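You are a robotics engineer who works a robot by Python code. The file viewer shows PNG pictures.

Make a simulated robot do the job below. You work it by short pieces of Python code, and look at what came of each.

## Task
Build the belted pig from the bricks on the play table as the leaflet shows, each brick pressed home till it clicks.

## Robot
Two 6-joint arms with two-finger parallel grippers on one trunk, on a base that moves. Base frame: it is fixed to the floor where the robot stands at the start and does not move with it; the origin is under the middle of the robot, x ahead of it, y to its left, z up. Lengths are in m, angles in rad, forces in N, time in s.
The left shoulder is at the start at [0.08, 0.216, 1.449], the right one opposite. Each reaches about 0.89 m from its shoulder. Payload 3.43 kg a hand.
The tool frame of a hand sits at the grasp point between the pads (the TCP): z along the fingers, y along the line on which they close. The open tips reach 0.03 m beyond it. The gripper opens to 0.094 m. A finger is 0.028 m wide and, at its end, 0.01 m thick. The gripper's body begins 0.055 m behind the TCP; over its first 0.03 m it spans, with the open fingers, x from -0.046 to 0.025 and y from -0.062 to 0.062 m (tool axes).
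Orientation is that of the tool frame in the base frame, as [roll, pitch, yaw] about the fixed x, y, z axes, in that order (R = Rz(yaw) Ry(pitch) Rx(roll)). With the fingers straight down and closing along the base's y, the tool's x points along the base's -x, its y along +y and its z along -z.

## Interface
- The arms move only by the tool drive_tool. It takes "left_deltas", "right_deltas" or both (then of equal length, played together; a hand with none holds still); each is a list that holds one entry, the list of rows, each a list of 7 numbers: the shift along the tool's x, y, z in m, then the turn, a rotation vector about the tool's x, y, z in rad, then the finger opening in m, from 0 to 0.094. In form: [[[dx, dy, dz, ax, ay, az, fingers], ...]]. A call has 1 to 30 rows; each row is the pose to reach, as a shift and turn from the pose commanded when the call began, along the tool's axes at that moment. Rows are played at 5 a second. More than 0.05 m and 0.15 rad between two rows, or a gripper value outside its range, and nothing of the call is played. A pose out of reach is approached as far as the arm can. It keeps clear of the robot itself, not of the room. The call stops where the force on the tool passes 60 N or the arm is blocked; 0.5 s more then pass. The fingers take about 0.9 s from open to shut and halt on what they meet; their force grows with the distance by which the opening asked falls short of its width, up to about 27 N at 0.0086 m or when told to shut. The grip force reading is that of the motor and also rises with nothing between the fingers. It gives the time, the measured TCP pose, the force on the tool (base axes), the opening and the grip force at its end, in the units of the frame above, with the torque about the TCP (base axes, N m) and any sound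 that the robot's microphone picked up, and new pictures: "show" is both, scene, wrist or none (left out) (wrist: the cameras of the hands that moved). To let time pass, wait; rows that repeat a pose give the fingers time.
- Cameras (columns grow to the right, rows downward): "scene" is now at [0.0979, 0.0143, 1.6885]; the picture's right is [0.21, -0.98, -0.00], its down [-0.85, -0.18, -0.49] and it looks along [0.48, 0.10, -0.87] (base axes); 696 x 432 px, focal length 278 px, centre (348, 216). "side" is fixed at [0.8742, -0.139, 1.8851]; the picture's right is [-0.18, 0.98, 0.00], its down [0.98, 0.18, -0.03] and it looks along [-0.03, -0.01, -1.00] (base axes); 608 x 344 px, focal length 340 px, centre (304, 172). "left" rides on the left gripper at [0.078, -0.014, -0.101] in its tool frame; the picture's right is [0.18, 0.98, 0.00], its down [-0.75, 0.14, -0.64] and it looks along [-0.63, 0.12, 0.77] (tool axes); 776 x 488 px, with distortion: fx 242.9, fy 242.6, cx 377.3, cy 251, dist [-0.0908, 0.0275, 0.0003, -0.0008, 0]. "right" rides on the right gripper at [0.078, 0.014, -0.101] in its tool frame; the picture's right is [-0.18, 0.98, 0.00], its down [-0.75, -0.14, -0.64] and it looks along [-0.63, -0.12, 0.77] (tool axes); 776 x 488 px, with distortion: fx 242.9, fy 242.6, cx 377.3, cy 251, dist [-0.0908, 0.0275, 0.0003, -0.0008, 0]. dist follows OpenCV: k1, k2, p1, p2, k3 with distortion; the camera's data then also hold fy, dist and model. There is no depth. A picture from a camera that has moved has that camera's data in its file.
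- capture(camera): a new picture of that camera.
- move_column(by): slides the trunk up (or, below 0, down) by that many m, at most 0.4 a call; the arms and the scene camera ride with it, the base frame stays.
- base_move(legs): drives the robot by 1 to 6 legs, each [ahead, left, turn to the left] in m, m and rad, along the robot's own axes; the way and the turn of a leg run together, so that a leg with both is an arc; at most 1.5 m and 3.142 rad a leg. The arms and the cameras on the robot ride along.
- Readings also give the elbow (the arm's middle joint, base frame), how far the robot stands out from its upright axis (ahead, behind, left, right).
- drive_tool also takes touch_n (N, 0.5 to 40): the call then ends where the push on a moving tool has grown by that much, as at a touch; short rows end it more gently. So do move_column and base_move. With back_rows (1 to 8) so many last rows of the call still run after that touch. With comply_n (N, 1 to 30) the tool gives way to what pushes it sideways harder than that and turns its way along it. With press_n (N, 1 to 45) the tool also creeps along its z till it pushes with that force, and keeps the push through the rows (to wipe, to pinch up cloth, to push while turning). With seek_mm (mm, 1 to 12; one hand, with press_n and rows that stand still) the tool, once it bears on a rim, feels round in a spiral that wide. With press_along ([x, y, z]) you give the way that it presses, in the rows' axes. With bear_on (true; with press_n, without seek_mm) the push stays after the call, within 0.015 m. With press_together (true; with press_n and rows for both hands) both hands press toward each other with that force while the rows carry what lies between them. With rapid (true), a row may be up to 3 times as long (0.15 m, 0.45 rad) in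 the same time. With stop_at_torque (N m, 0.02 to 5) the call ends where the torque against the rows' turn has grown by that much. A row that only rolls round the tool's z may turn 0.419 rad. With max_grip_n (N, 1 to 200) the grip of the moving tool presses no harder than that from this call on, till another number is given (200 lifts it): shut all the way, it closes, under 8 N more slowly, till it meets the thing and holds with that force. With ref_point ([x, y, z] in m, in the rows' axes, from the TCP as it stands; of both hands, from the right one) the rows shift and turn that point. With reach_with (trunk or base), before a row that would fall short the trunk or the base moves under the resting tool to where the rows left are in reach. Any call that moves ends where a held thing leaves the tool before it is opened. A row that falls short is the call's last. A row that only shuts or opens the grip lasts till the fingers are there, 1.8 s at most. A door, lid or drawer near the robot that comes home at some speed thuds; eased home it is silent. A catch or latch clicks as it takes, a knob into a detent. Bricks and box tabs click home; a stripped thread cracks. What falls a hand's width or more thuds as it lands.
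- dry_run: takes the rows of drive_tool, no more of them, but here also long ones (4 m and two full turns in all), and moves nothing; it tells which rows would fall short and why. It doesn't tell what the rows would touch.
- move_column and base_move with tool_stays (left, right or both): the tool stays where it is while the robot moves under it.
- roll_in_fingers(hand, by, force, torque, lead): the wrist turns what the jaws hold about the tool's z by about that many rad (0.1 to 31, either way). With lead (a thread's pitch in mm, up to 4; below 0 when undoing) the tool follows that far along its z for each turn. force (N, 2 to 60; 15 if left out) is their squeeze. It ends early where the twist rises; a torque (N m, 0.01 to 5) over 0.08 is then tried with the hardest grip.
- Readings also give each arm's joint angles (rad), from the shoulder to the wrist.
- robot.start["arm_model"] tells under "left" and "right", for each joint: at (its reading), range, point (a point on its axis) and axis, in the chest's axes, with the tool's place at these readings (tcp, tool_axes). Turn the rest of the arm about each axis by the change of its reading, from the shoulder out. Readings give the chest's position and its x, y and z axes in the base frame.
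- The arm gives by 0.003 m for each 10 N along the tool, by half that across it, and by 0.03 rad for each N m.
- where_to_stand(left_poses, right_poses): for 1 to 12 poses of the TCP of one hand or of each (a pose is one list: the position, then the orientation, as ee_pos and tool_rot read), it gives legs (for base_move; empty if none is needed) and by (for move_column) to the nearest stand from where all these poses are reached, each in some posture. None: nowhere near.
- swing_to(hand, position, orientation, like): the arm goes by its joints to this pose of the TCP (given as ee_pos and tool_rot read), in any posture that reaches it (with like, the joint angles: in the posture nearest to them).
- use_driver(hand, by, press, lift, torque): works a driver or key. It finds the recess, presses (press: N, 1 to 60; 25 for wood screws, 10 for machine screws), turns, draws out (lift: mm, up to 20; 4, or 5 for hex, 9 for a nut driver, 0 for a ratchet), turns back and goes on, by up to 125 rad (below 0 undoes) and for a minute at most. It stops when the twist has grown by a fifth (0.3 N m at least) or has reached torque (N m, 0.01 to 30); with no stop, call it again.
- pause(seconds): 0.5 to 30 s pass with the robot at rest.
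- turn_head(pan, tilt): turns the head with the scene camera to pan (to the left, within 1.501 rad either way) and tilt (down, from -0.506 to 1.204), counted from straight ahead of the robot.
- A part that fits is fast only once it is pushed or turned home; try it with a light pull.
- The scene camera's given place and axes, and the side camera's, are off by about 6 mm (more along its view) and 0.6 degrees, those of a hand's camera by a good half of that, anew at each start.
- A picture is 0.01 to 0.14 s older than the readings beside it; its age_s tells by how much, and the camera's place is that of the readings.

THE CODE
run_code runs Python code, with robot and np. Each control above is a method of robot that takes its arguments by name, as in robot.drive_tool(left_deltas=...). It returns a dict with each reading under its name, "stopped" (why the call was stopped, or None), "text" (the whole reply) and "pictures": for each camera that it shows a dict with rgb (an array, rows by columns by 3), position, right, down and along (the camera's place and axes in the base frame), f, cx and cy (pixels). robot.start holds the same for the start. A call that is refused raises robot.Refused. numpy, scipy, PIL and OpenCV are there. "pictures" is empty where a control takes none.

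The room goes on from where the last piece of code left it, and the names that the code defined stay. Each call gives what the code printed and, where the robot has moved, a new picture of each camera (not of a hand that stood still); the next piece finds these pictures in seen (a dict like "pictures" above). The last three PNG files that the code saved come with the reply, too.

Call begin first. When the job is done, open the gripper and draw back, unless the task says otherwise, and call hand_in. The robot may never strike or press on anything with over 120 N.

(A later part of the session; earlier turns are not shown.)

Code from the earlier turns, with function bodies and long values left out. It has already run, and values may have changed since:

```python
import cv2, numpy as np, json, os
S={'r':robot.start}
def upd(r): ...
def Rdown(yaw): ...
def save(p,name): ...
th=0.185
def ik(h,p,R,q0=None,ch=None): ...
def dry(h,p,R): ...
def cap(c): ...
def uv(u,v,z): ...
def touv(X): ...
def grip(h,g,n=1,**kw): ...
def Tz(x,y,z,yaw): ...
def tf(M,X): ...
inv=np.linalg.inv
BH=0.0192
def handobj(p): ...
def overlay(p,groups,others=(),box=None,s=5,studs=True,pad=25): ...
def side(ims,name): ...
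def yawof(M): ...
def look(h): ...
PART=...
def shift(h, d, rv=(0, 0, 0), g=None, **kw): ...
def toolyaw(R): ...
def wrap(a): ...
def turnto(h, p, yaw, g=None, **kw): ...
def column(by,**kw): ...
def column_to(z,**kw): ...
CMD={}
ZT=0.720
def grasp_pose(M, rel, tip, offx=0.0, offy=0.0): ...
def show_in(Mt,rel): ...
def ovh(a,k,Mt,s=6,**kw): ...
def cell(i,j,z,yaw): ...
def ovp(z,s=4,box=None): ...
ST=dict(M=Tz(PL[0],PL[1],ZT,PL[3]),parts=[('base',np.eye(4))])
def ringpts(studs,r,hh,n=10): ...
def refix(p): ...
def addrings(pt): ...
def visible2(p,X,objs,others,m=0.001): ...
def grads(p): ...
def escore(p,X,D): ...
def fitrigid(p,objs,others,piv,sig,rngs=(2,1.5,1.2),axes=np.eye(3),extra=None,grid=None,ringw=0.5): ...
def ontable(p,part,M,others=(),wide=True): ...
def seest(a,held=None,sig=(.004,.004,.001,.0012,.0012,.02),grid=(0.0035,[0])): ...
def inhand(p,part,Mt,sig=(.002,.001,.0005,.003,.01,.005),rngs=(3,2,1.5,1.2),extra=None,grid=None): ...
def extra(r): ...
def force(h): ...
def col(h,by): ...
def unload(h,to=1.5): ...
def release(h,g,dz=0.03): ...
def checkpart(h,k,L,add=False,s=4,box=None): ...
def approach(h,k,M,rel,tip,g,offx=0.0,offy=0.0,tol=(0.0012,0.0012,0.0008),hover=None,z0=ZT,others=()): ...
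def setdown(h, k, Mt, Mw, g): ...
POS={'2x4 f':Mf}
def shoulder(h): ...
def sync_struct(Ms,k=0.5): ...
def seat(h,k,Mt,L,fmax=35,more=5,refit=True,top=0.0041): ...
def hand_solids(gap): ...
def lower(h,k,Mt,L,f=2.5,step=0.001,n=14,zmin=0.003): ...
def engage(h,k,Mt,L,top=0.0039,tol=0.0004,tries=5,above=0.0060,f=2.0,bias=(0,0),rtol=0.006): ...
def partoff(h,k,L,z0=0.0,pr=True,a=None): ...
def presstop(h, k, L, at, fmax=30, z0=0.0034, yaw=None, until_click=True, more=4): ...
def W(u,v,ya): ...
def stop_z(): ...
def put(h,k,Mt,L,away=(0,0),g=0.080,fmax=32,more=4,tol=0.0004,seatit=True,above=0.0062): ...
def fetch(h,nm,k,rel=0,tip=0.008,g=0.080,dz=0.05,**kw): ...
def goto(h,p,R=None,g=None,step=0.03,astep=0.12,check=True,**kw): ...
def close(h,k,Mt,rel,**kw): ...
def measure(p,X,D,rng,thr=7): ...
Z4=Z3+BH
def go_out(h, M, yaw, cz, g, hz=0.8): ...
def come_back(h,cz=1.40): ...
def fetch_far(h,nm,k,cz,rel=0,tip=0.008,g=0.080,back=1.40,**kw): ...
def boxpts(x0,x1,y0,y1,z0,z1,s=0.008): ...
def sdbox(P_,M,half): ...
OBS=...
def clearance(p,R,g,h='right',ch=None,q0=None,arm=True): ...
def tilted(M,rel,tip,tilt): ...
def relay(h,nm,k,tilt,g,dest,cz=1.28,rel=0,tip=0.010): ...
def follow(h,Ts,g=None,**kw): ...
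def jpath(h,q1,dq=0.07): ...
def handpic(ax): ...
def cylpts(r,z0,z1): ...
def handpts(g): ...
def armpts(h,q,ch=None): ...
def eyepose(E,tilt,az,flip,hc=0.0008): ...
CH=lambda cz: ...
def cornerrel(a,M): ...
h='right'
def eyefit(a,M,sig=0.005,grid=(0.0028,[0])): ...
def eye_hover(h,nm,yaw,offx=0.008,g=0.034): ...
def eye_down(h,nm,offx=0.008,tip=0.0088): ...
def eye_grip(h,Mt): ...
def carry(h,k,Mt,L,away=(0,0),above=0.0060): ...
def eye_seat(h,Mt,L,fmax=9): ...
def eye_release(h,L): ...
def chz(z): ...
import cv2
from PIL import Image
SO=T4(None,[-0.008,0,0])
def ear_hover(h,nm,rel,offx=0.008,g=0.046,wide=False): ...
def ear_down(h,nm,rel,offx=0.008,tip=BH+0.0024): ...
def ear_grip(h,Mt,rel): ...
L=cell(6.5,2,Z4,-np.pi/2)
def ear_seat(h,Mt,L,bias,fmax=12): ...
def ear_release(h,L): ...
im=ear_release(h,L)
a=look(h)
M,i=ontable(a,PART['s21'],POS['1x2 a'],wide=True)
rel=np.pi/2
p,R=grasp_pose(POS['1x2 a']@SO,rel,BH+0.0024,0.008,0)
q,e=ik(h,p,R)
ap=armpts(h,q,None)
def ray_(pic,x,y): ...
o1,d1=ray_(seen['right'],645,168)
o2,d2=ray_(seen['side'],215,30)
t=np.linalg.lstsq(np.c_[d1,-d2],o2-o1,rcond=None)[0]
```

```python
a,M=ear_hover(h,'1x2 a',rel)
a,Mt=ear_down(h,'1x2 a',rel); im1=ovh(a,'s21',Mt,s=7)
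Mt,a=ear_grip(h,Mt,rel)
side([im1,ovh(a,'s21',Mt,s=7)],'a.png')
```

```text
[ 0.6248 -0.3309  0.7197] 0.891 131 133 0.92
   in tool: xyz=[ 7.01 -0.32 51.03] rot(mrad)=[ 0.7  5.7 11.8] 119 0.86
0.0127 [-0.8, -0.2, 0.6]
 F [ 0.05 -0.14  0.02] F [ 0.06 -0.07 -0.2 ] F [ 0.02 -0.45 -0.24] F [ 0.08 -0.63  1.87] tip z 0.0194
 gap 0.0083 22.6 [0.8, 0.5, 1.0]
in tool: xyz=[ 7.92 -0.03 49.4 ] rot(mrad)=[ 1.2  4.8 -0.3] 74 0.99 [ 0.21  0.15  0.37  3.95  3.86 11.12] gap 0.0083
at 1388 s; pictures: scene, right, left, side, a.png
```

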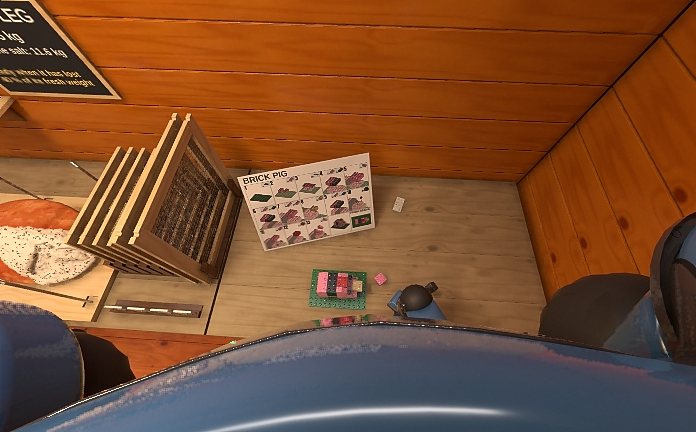

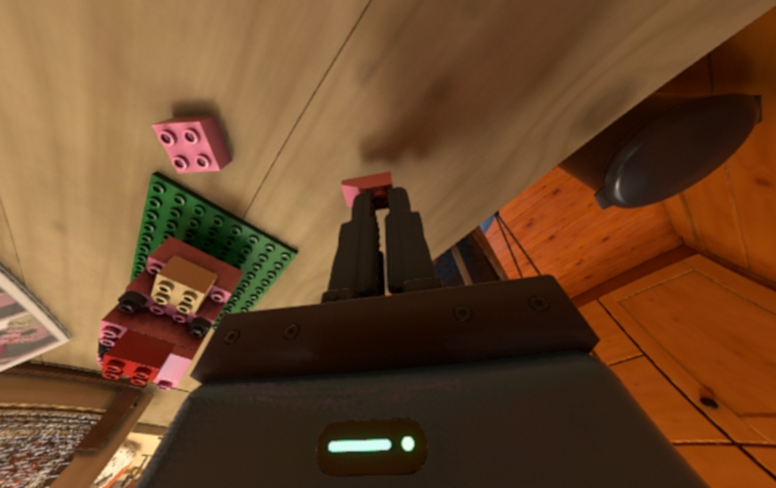

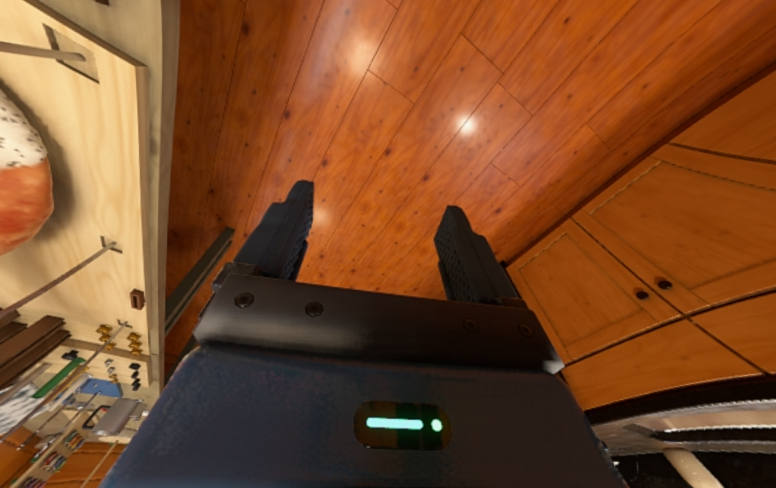

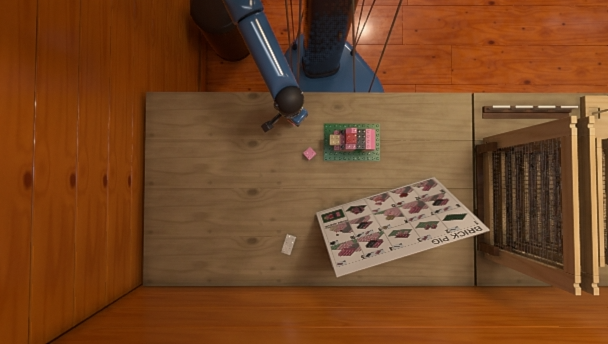

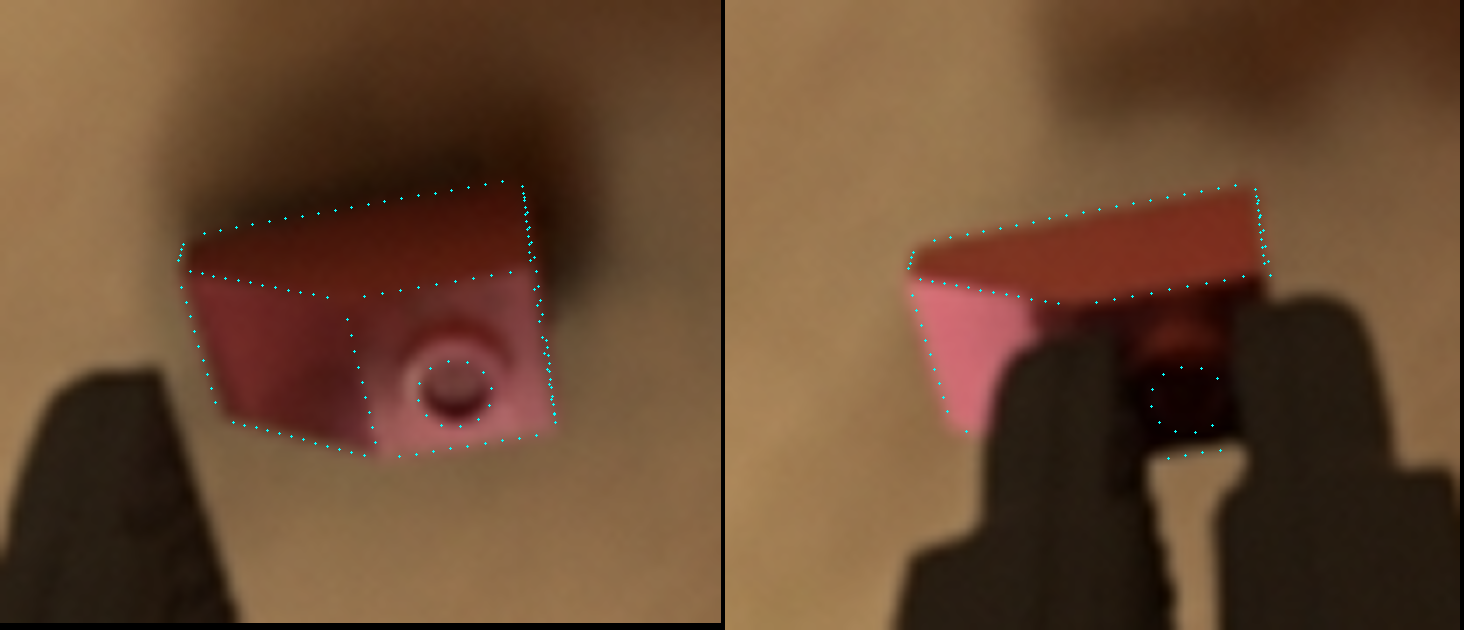

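```python
L=cell(6.5,5,Z4,-np.pi/2)
shift(h,[0,0,0.905-CMD[h][2,3]],step=0.02)
goto(h,uv(0.74,-0.33,0.905),step=0.025)
column_to(1.425); goto(h,uv(0.74,-0.33,0.905),step=0.025)
Tt=ST['M']@L@inv(Mt); print(toolyaw(Tt[:3,:3])-th)
turnto(h,uv(0.76,-0.30,0.905),toolyaw(Tt[:3,:3]),step=0.025); print(S['r'][h+'_joint angles'])
a=look(h); Mt,i=inhand(a,PART['s21'],Mt,sig=(0.0005,0.0003,0.0003,0.004,0.004,0.01)); print(show_in(Mt@SO,rel),i['n'],round(i['inl'],2))
z=carry(h,'s21',Mt,L,away=(1,0),above=0.0060)
save(ovp(z,s=4),'a.png')
```

```text
chest 1.4246 None
-0.0021234707104027806
[-0.173, -0.204, 0.0, 2.039, 0.0, -1.834, 0.337]
in tool: xyz=[ 7.88 -0.05 49.37] rot(mrad)=[1.4 4.7 0. ] 79 0.89
  off(mm, part axes)=[ 0.01  0.44 35.47] rot(mrad)=[-5.  -0.2  6. ] n=1746 inl=0.78 sd=[0.08 0.07 0.17] F=[0.0, -0.7, -0.3]
  off(mm, part axes)=[-0.34  3.3   7.88] rot(mrad)=[ 4.3 -0.1 -3.3] n=1647 inl=0.73 sd=[0.05 0.05 0.13] F=[0.4, -0.8, -0.1]
at 1403 s; pictures: scene, right, left, side, a.png
```

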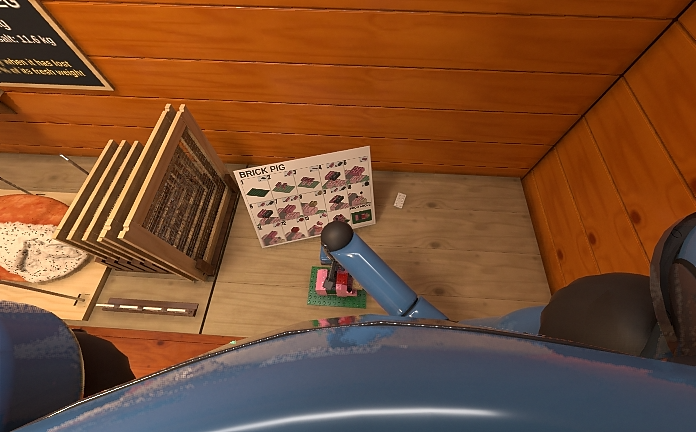

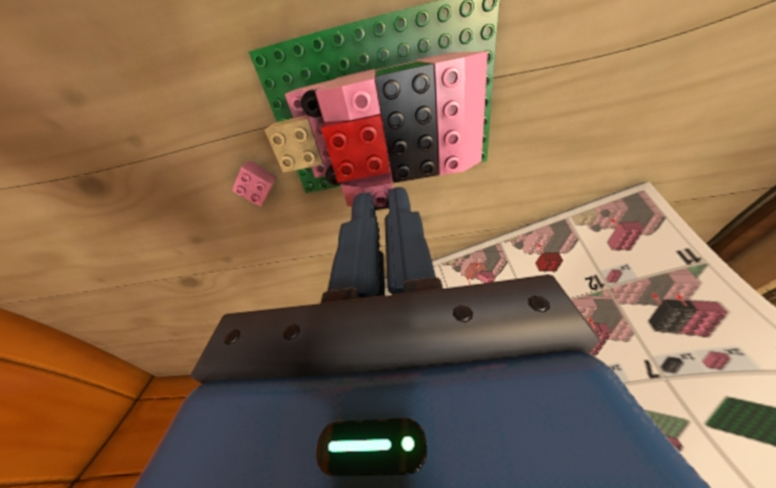

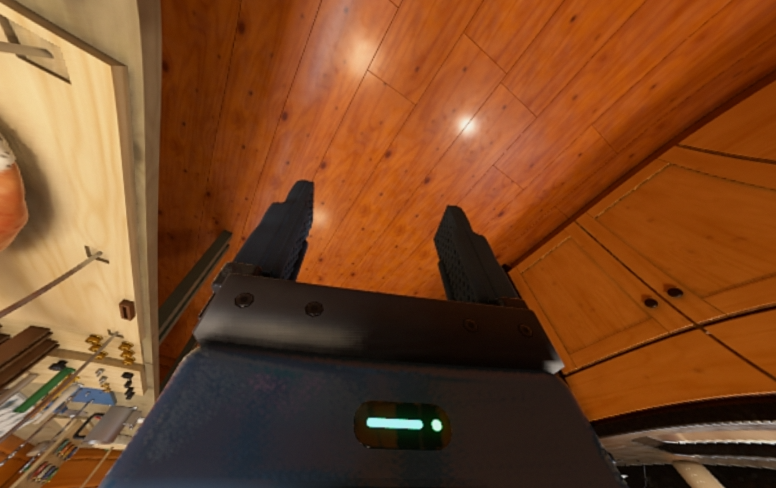

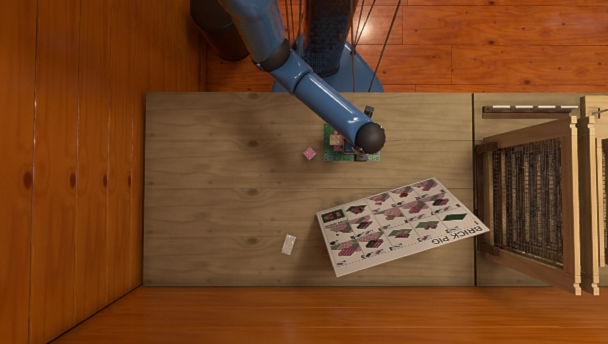

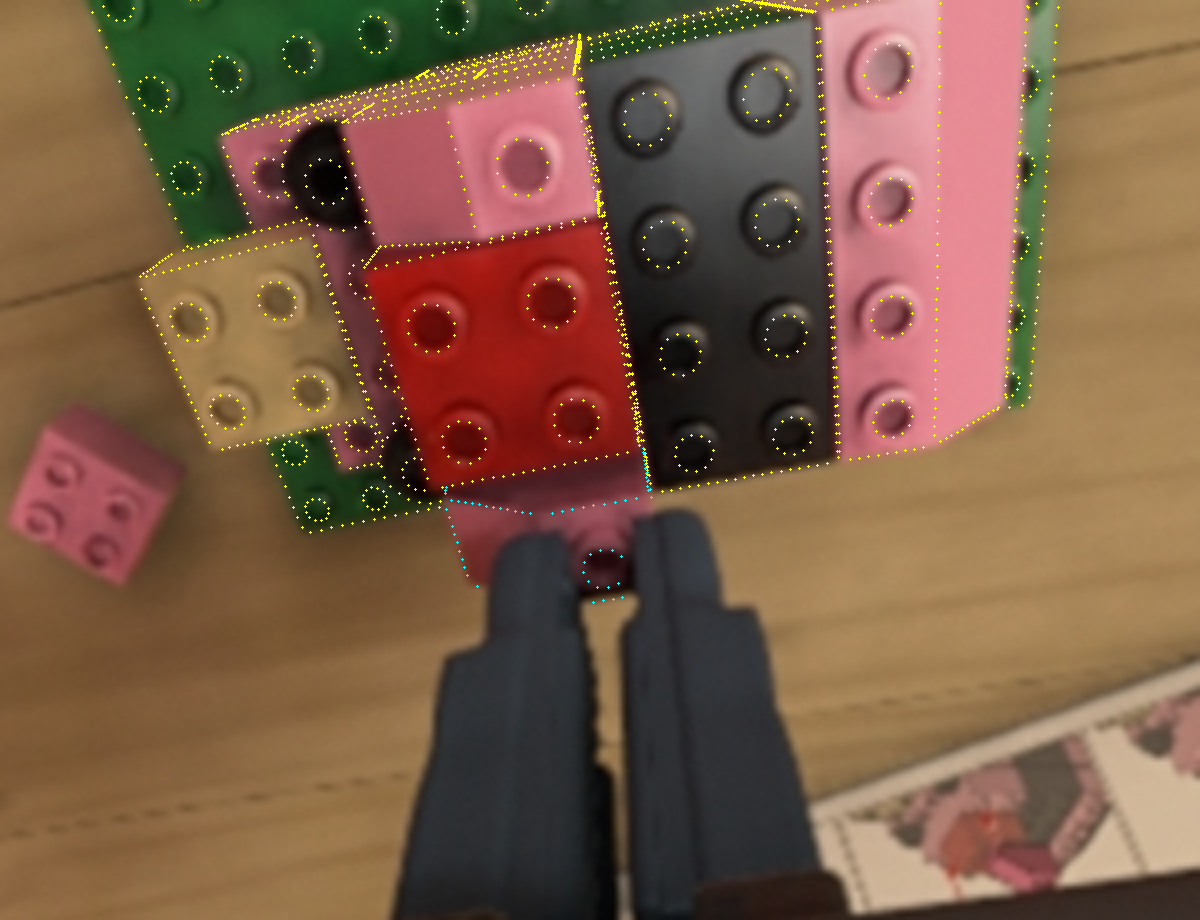

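```python
clicks,z=ear_seat(h,Mt,L,(0,0.00015),fmax=17); print(clicks)
save(ovp(z,s=4),'a.png')
```

```text
off(mm, part axes)=[-0.34  3.29  7.89] rot(mrad)=[ 4.3 -0.  -3.3] n=1644 inl=0.74 sd=[0.05 0.05 0.13] F=[0.4, -0.8, -0.1]
  off(mm, part axes)=[0.33 0.69 6.25] rot(mrad)=[ 4.7  0.7 -3.4] n=1614 inl=0.71 sd=[0.05 0.05 0.13] F=[-0.1, 0.7, 0.1]
  off(mm, part axes)=[-0.03  0.74  6.63] rot(mrad)=[ 4.4  0.7 -3.1] n=1608 inl=0.72 sd=[0.05 0.05 0.13] F=[0.4, 0.7, -1.2]
  off(mm, part axes)=[0.54 0.82 6.26] rot(mrad)=[ 3.8  0.4 -2.9] n=1617 inl=0.74 sd=[0.05 0.05 0.13] F=[0.5, 0.0, 0.5]
  off(mm, part axes)=[1.42 0.06 5.64] rot(mrad)=[ 3.3  0.9 -2. ] n=1730 inl=0.77 sd=[0.05 0.05 0.13] F=[0.2, -0.7, -0.7]
  off(mm, part axes)=[1.22 0.09 5.1 ] rot(mrad)=[ 3.4  0.5 -2. ] n=1706 inl=0.75 sd=[0.05 0.05 0.13] F=[0.5, -1.1, 0.4]
  off(mm, part axes)=[-0.1   0.13  5.62] rot(mrad)=[ 2.7  0.3 -2.4] n=1584 inl=0.70 sd=[0.05 0.05 0.13] F=[0.9, -0.4, 0.1]
   F [-0.08 -0.13  0.  ]  off(mm, part axes)=[-0.3   0.12  4.52] rot(mrad)=[ 3.2  1.1 -2.5] n=1575 inl=0.72 sd=[0.05 0.05 0.13] F=[0.3, -0.1, 0.2]
   F [-0.19 -0.12  0.2 ]  off(mm, part axes)=[-0.3   0.15  4.52] rot(mrad)=[ 3.2  1.2 -2.3] n=1575 inl=0.72 sd=[0.05 0.05 0.13] F=[0.3, -0.1, 0.3]
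   F [-0.06 -0.35 -0.39]  off(mm, part axes)=[-0.02  0.24  3.27] rot(mrad)=[ 2.8  0.7 -2.7] n=1594 inl=0.72 sd=[0.05 0.05 0.13] F=[-0.1, -0.8, 0.0]
   F [ 0.27 -0.29  1.72]  off(mm, part axes)=[-0.09  0.17  2.66] rot(mrad)=[ 4.1 -0.3 -2.6] n=1563 inl=0.71 sd=[0.05 0.05 0.13] F=[0.1, -0.4, 2.2]
   F [-0.27 -0.74  3.36]  off(mm, part axes)=[-0.09  0.18  2.65] rot(mrad)=[ 4.  -0.6 -2.7] n=1564 inl=0.71 sd=[0.05 0.05 0.13] F=[0.8, -1.0, 3.6]
   F [ 0.23 -0.82  5.78]  off(mm, part axes)=[-0.19  0.17  2.4 ] rot(mrad)=[ 4.1 -0.9 -3. ] n=1566 inl=0.70 sd=[0.05 0.05 0.13] F=[0.1, -1.4, 6.0]
   F [-0.73  0.56  3.19]  off(mm, part axes)=[-0.18  0.26  0.53] rot(mrad)=[ 2.5  2.1 -2.3] n=1555 inl=0.73 sd=[0.05 0.05 0.13] F=[-1.2, 0.8, 3.1]
   F [ 0.14 -0.94  4.99]  off(mm, part axes)=[-0.2   0.19  0.29] rot(mrad)=[ 4.1  0.5 -2.7] n=1554 inl=0.72 sd=[0.05 0.05 0.13] F=[0.5, -1.1, 5.0]
   heard: click
   F [-0.59  0.16  6.49]  off(mm, part axes)=[-0.21  0.33 -0.22] rot(mrad)=[ 3.1  1.7 -2.7] n=1572 inl=0.71 sd=[0.05 0.05 0.13] F=[-0.7, 0.0, 6.4]
1
at 1419 s; pictures: scene, right, left, side, a.png
```

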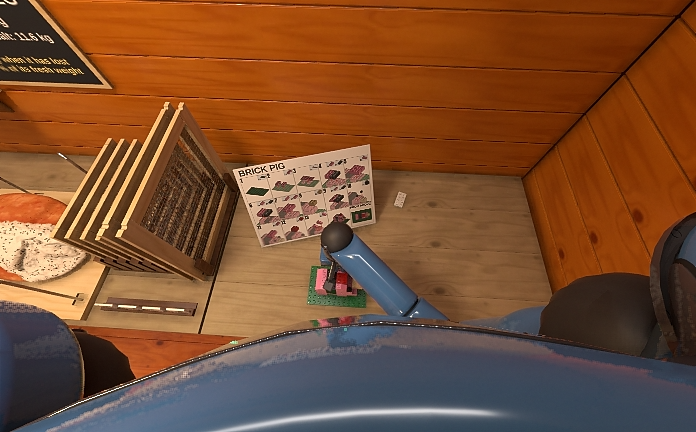

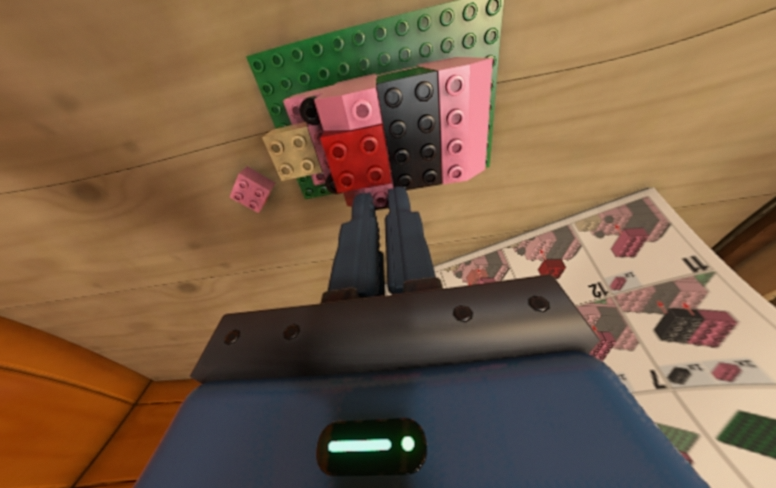

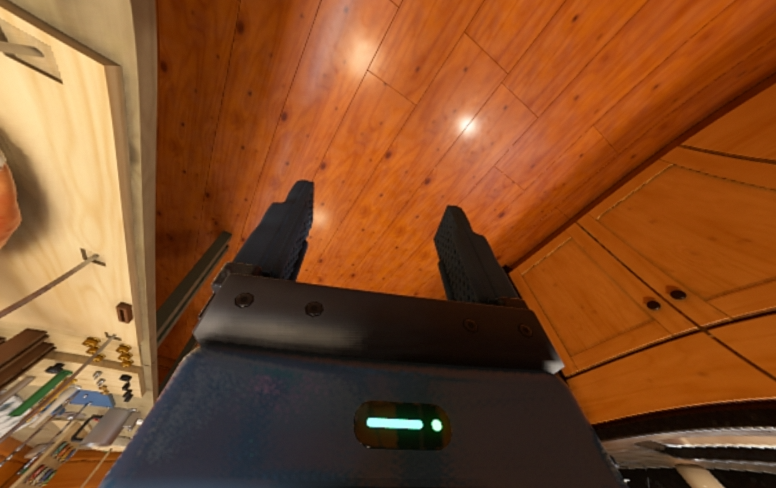

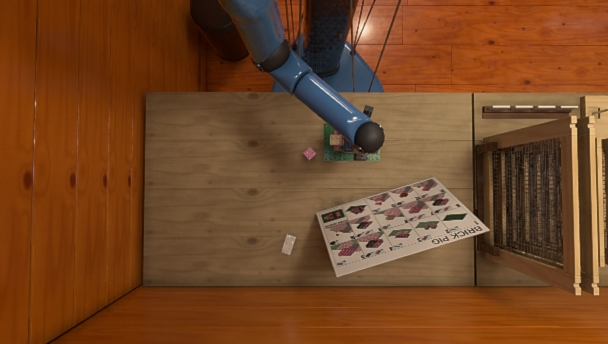

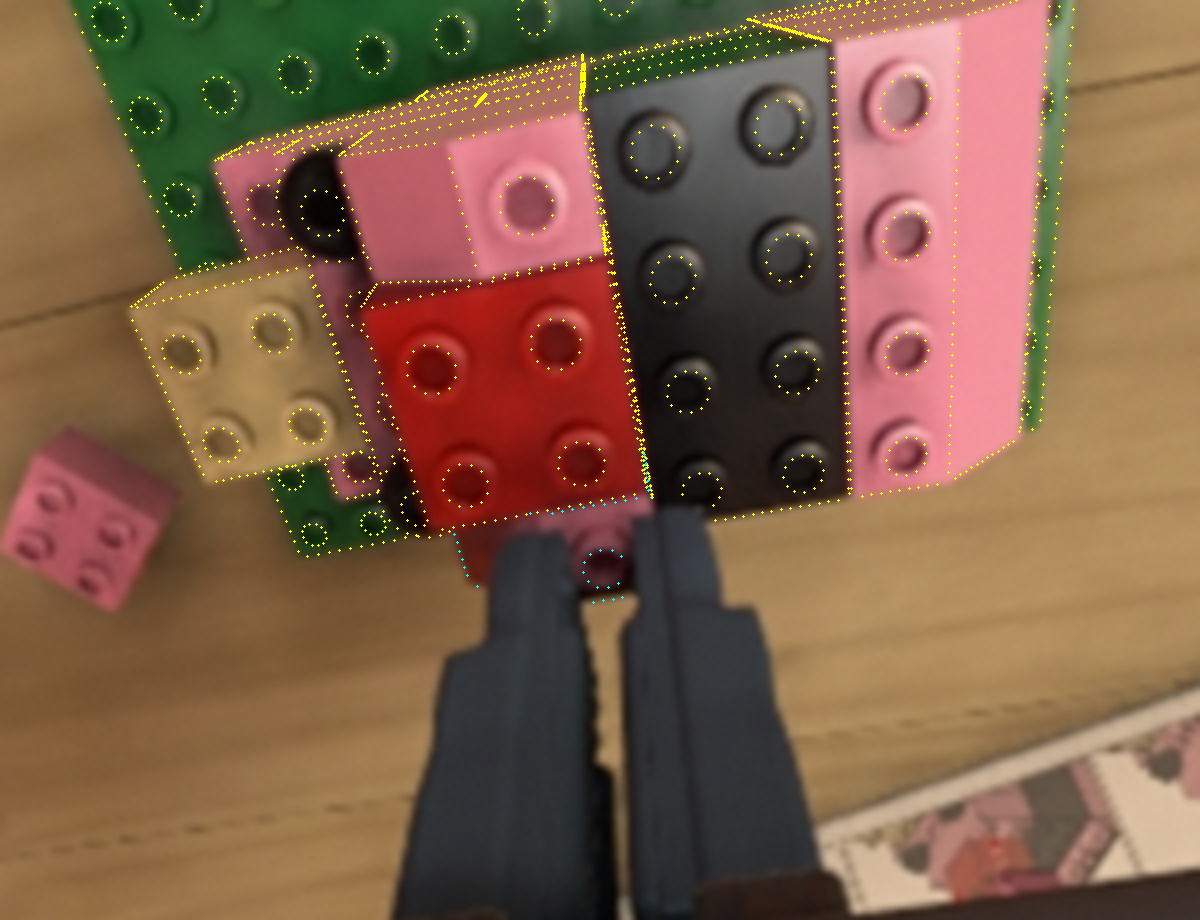

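```python
F,hd=col(h,-0.001); print(F,hd)
im=ear_release(h,L); save(im,'a.png'); print(len(ST['parts']))
column(0.02)
for k,L_ in ST['parts']: print(k,np.round(L_[:3,3]*1000,1),round(yawof(L_),2))
```

```text
[ 1.9  -1.64  7.96] None
[-0.13 -0.44 10.12] None
0.0164 [-0.7, -0.8, 0.9]
  placed off(mm) [ 0.08  0.43 -0.68] rot [-1.4 -2.2 -0.5] 95 0.97 sd [0.6  0.15 1.12] | plate moved [-0.6  0.6  0.5] -1.8 1713 0.75
22
base [0. 0. 0.] 0.0
arch [ 0.  48.   6.4] 1.57
arch [  0.  -16.    6.4] 1.57
p28 [16.  -0.  25.6] 0.0
p28 [-16.   -0.   25.6] 0.0
b24 [ 0. 48. 32.] 1.57
b24 [ 0. 16. 32.] 1.57
b24 [ 16. -32.  32.] 0.0
b24 [-16. -32.  32.] 0.0
b24 [ 0.  48.  51.2] 1.57
b24 [ 0.  16.  51.2] 1.57
b14 [ 0.  -8.  51.2] 1.57
b24 [  0.  -32.   51.2] 1.57
b22 [  0.  -64.   51.2] 1.57
s24 [ 0.  48.  70.4] 1.57
b24 [ 0.  16.  70.4] 1.57
eye [ 24.  -40.   70.4] 1.57
eye [-24.  -40.   70.4] 1.57
b24 [  0.  -16.   70.4] 1.57
b22 [  0.  -16.   89.6] 1.57
s21 [-24.  -16.   89.6] -1.57
s21 [ 24.  -16.   89.6] -1.57
at 1430 s; pictures: scene, right, left, side, a.png
```

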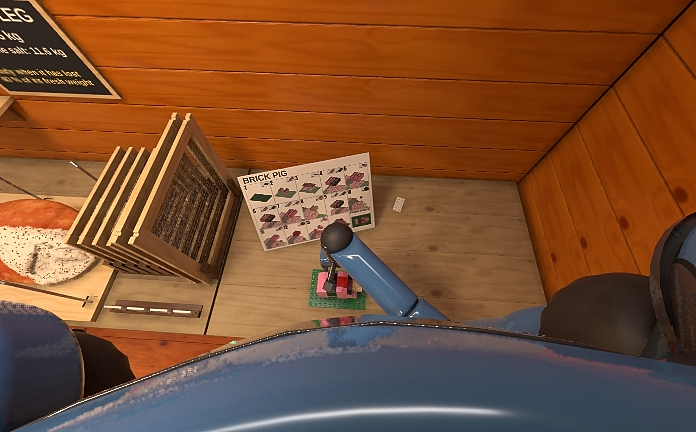

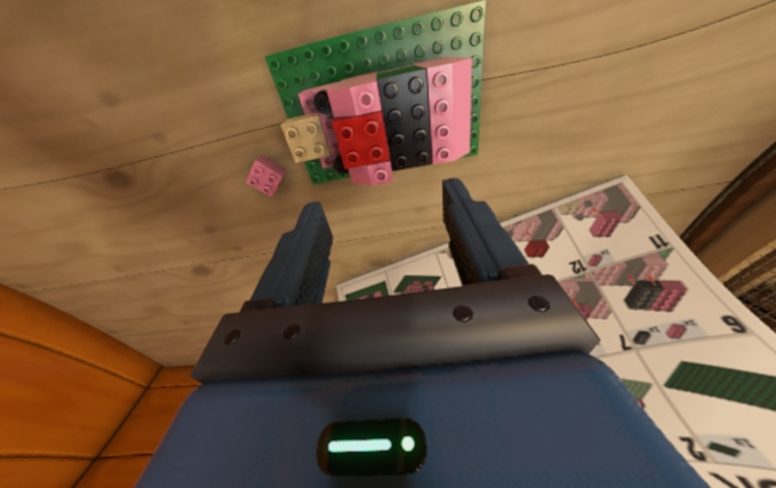

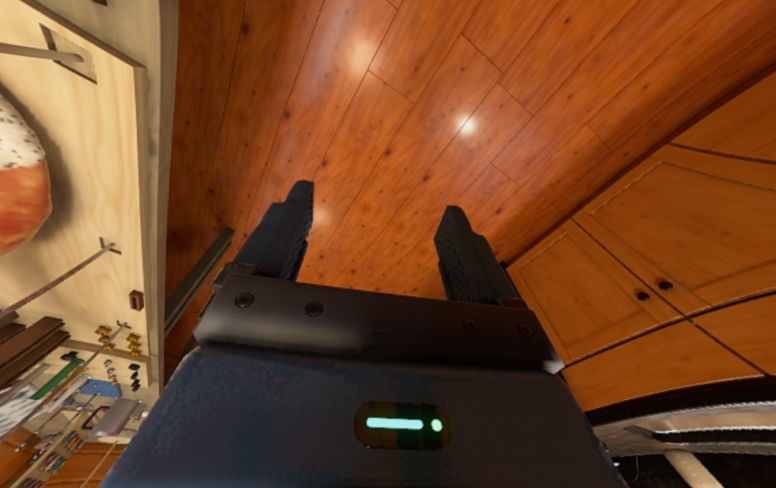

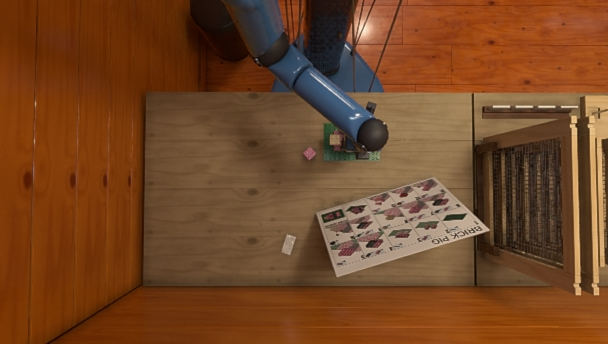

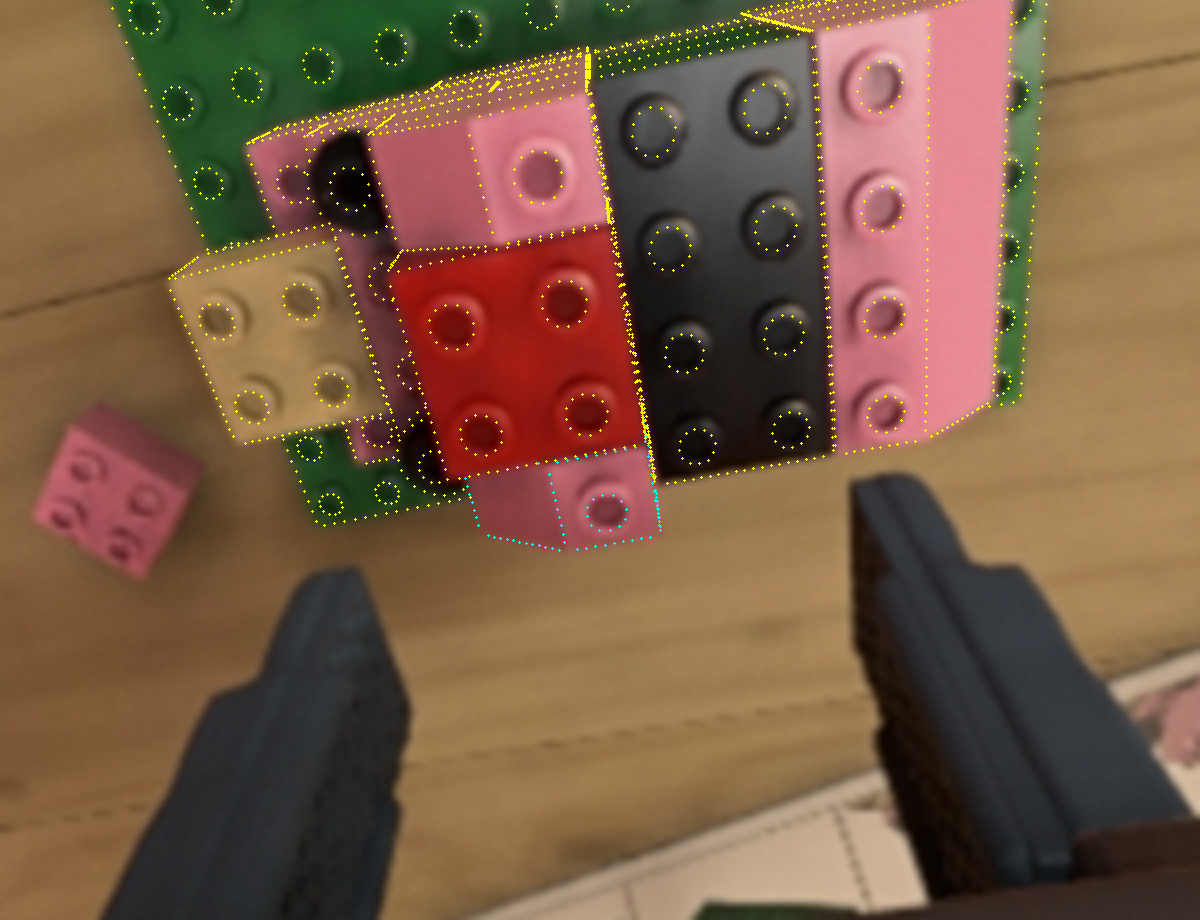

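```python
goto(h,uv(0.76,-0.33,0.92),step=0.025)
column_to(1.40)
views=[]
for (u_,v_,z_,yw) in ((0.70,-0.32,0.815,th+0.35),(0.76,-0.30,0.83,th+2.4)):
    R=Rdown(yw); p=uv(u_,v_,z_); print(clearance(p,R,0.07)[0])
    turnto(h,[p[0],p[1],0.89],yw,step=0.025); goto(h,p,R,step=0.02,touch_n=5)
    a=look(h); views.append(a); Ms,i=seest(a); print(i['n'],round(i['inl'],2))
    shift(h,[0,0,0.89-z_],step=0.02)
def virt(a,target,up,f,w,hh):
    c=np.array(a['position']); z=target-c; z/=np.linalg.norm(z); x=np.cross(z,up); x/=np.linalg.norm(x); y=np.cross(z,x)
    X,Y=np.meshgrid(np.arange(w)-w/2,np.arange(hh)-hh/2); D=X[...,None]*x+Y[...,None]*y+f*z
    Rc=np.c_[a['right'],a['down'],a['along']]; Dc=(D.reshape(-1,3)@Rc)
    K=np.array([[a['f'],0,a['cx']],[0,a.get('fy',a['f']),a['cy']],[0,0,1.]])
    uvp=cv2.projectPoints(Dc/Dc[:,2:3],np.zeros(3),np.zeros(3),K,np.array(a['dist'],float))[0].reshape(hh,w,2).astype(np.float32)
    return cv2.remap(a['rgb'],uvp[...,0],uvp[...,1],cv2.INTER_CUBIC)
tg=tf(ST['M'],[0,0,0.05])
ims=[virt(a,tg,np.array([0,0,1.]),1100,860,760) for a in views]
Image.fromarray(np.hstack(ims)).save('a.png')
Bd=OBS['board'][0]
ims=[]
for a in views[1:]:
    Kc=np.array([[a['f'],0,a['cx']],[0,a.get('fy',a['f']),a['cy']],[0,0,1.]])
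    X,Y=np.meshgrid(np.linspace(0.02,0.215,1170),np.linspace(-0.05,-0.155,630))
    P_=Bd[:3,3]+X[...,None]*Bd[:3,0]+Y[...,None]*Bd[:3,1]
    Dc=(P_.reshape(-1,3)-a['position'])@np.c_[a['right'],a['down'],a['along']]
    uvp=cv2.projectPoints(Dc,np.zeros(3),np.zeros(3),Kc,np.array(a['dist'],float))[0].reshape(630,1170,2).astype(np.float32)
    ims.append(cv2.remap(a['rgb'],uvp[...,0],uvp[...,1],cv2.INTER_CUBIC))
Image.fromarray(np.vstack(ims)).save('b.png')
```

```text
chest 1.3994 None
[(148, 'table', 'body'), (193, 'table', 'cam'), (227, 'foot', 'fingers'), (229, 'board', 'fingers')]
1605 0.79
[(145, 'foot', 'fingers'), (147, 'board', 'fingers'), (163, 'table', 'body'), (179, 'board', 'body')]
269 0.81
at 1447 s; pictures: scene, right, left, side, a.png, b.png
```

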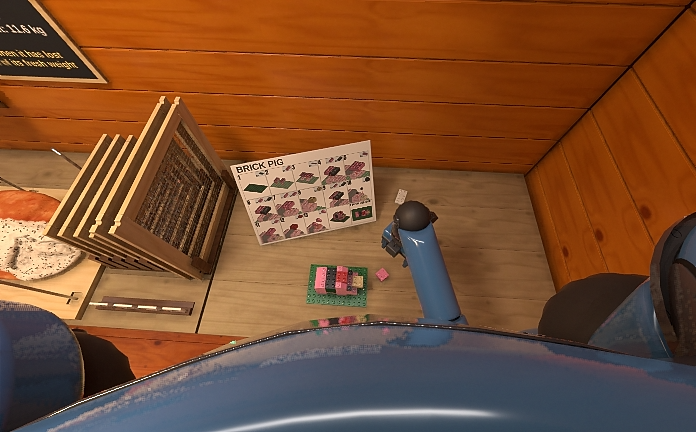

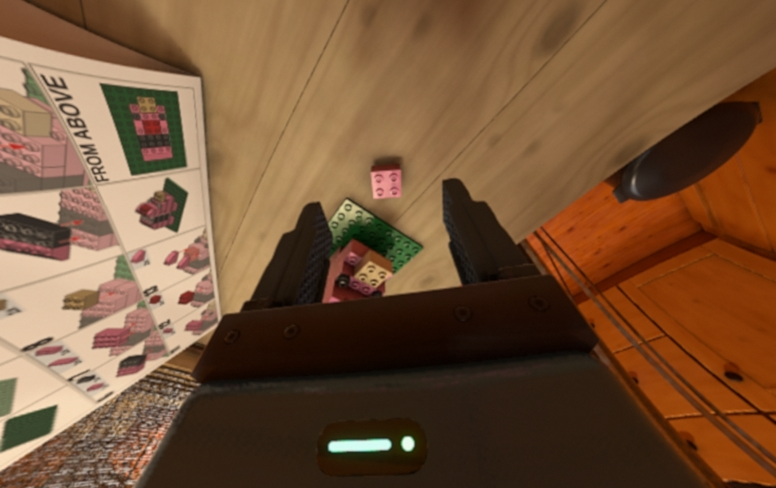

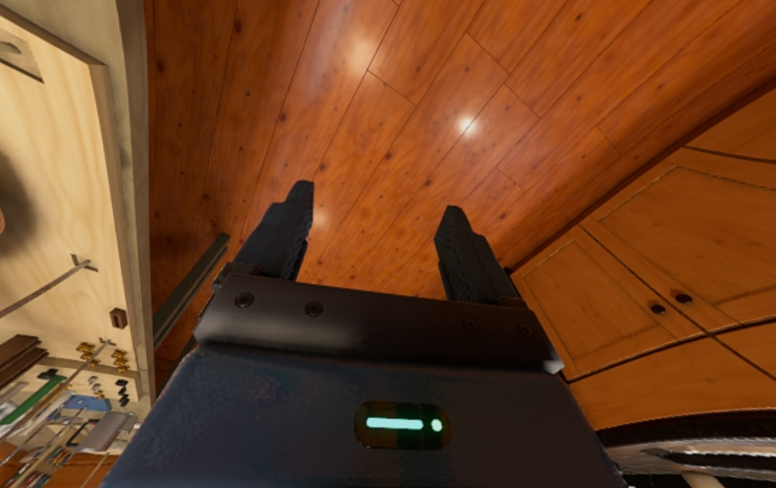

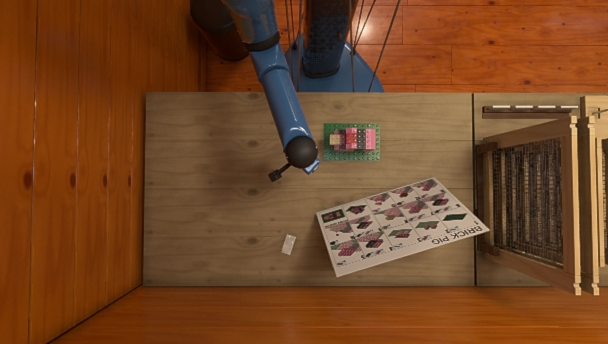

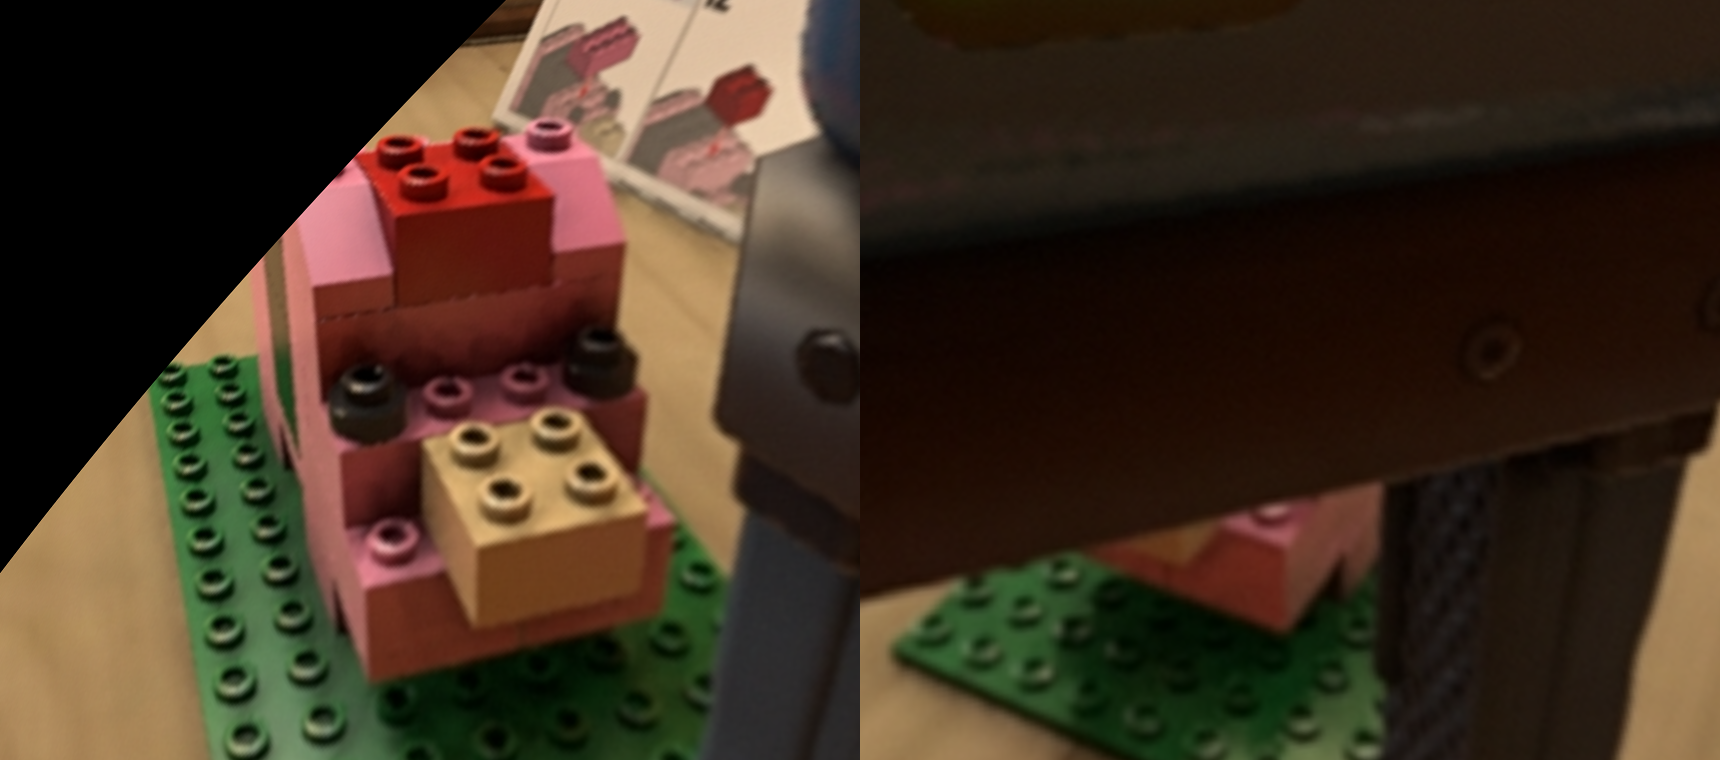

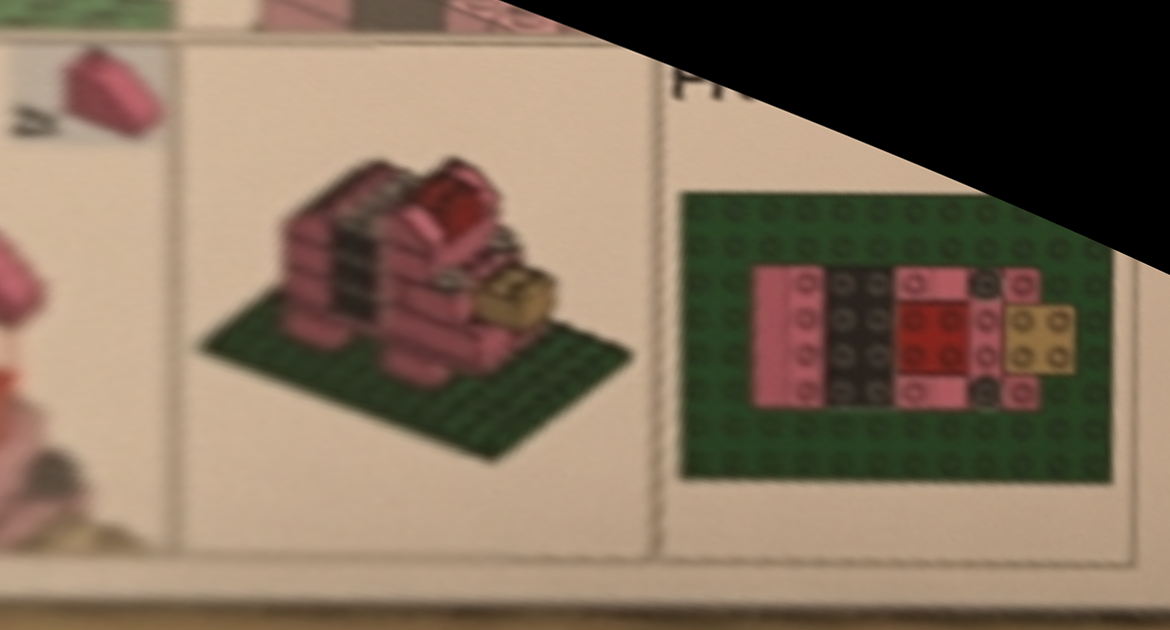

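```python
yw=th+0.35; R=Rdown(yw); p=uv(0.93,-0.37,0.80); print(clearance(p,R,0.07,ch=chz(1.35)))
turnto(h,uv(0.85,-0.40,0.89),yw,step=0.025)
column_to(1.35)
goto(h,[p[0],p[1],CMD[h][2,3]],R,step=0.02); goto(h,p,R,step=0.02,touch_n=5)
a=look(h); Ms,i=seest(a); print(i['n'],round(i['inl'],2))
Image.fromarray(virt(a,tg,np.array([0,0,1.]),1600,1000,800)).save('a.png')
shift(h,[0,0,0.05],step=0.02)
goto(h,uv(0.85,-0.45,0.85),Rdown(th),g=0.08,step=0.025)
column_to(1.46)
r=upd(robot.pause(seconds=1.0)); print(r[h+'_ee_pos'],r[h+'_finger_gap'],r[h+'_wrist_force'],r['left_finger_gap'],r.get('heard'))
s_=cap('side'); c_=cap('scene')
i1=cv2.resize(s_['rgb'][90:290,250:500],None,fx=4,fy=4,interpolation=cv2.INTER_CUBIC)
st0=robot.start['pictures']['side']['rgb']; i0=cv2.resize(st0[90:290,250:500],None,fx=4,fy=4,interpolation=cv2.INTER_CUBIC)
Image.fromarray(np.hstack([i0,i1])).save('b.png')
```

```text
([(77, 'foot', 'fingers'), (81, 'board', 'fingers'), (97, 'board', 'body'), (133, 'table', 'body')], array([ 0.1154,  0.2157,  0.    ,  1.4735,  0.0002, -1.6892, -0.3019]), np.float64(0.0))
chest 1.351 None
0 0
chest 1.4569 None
[0.9162, -0.2877, 0.9597] 0.0798 [-0.4, -0.2, -0.9] 0.0792 None
at 1461 s; pictures: scene, right, left, side, a.png, b.png
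```

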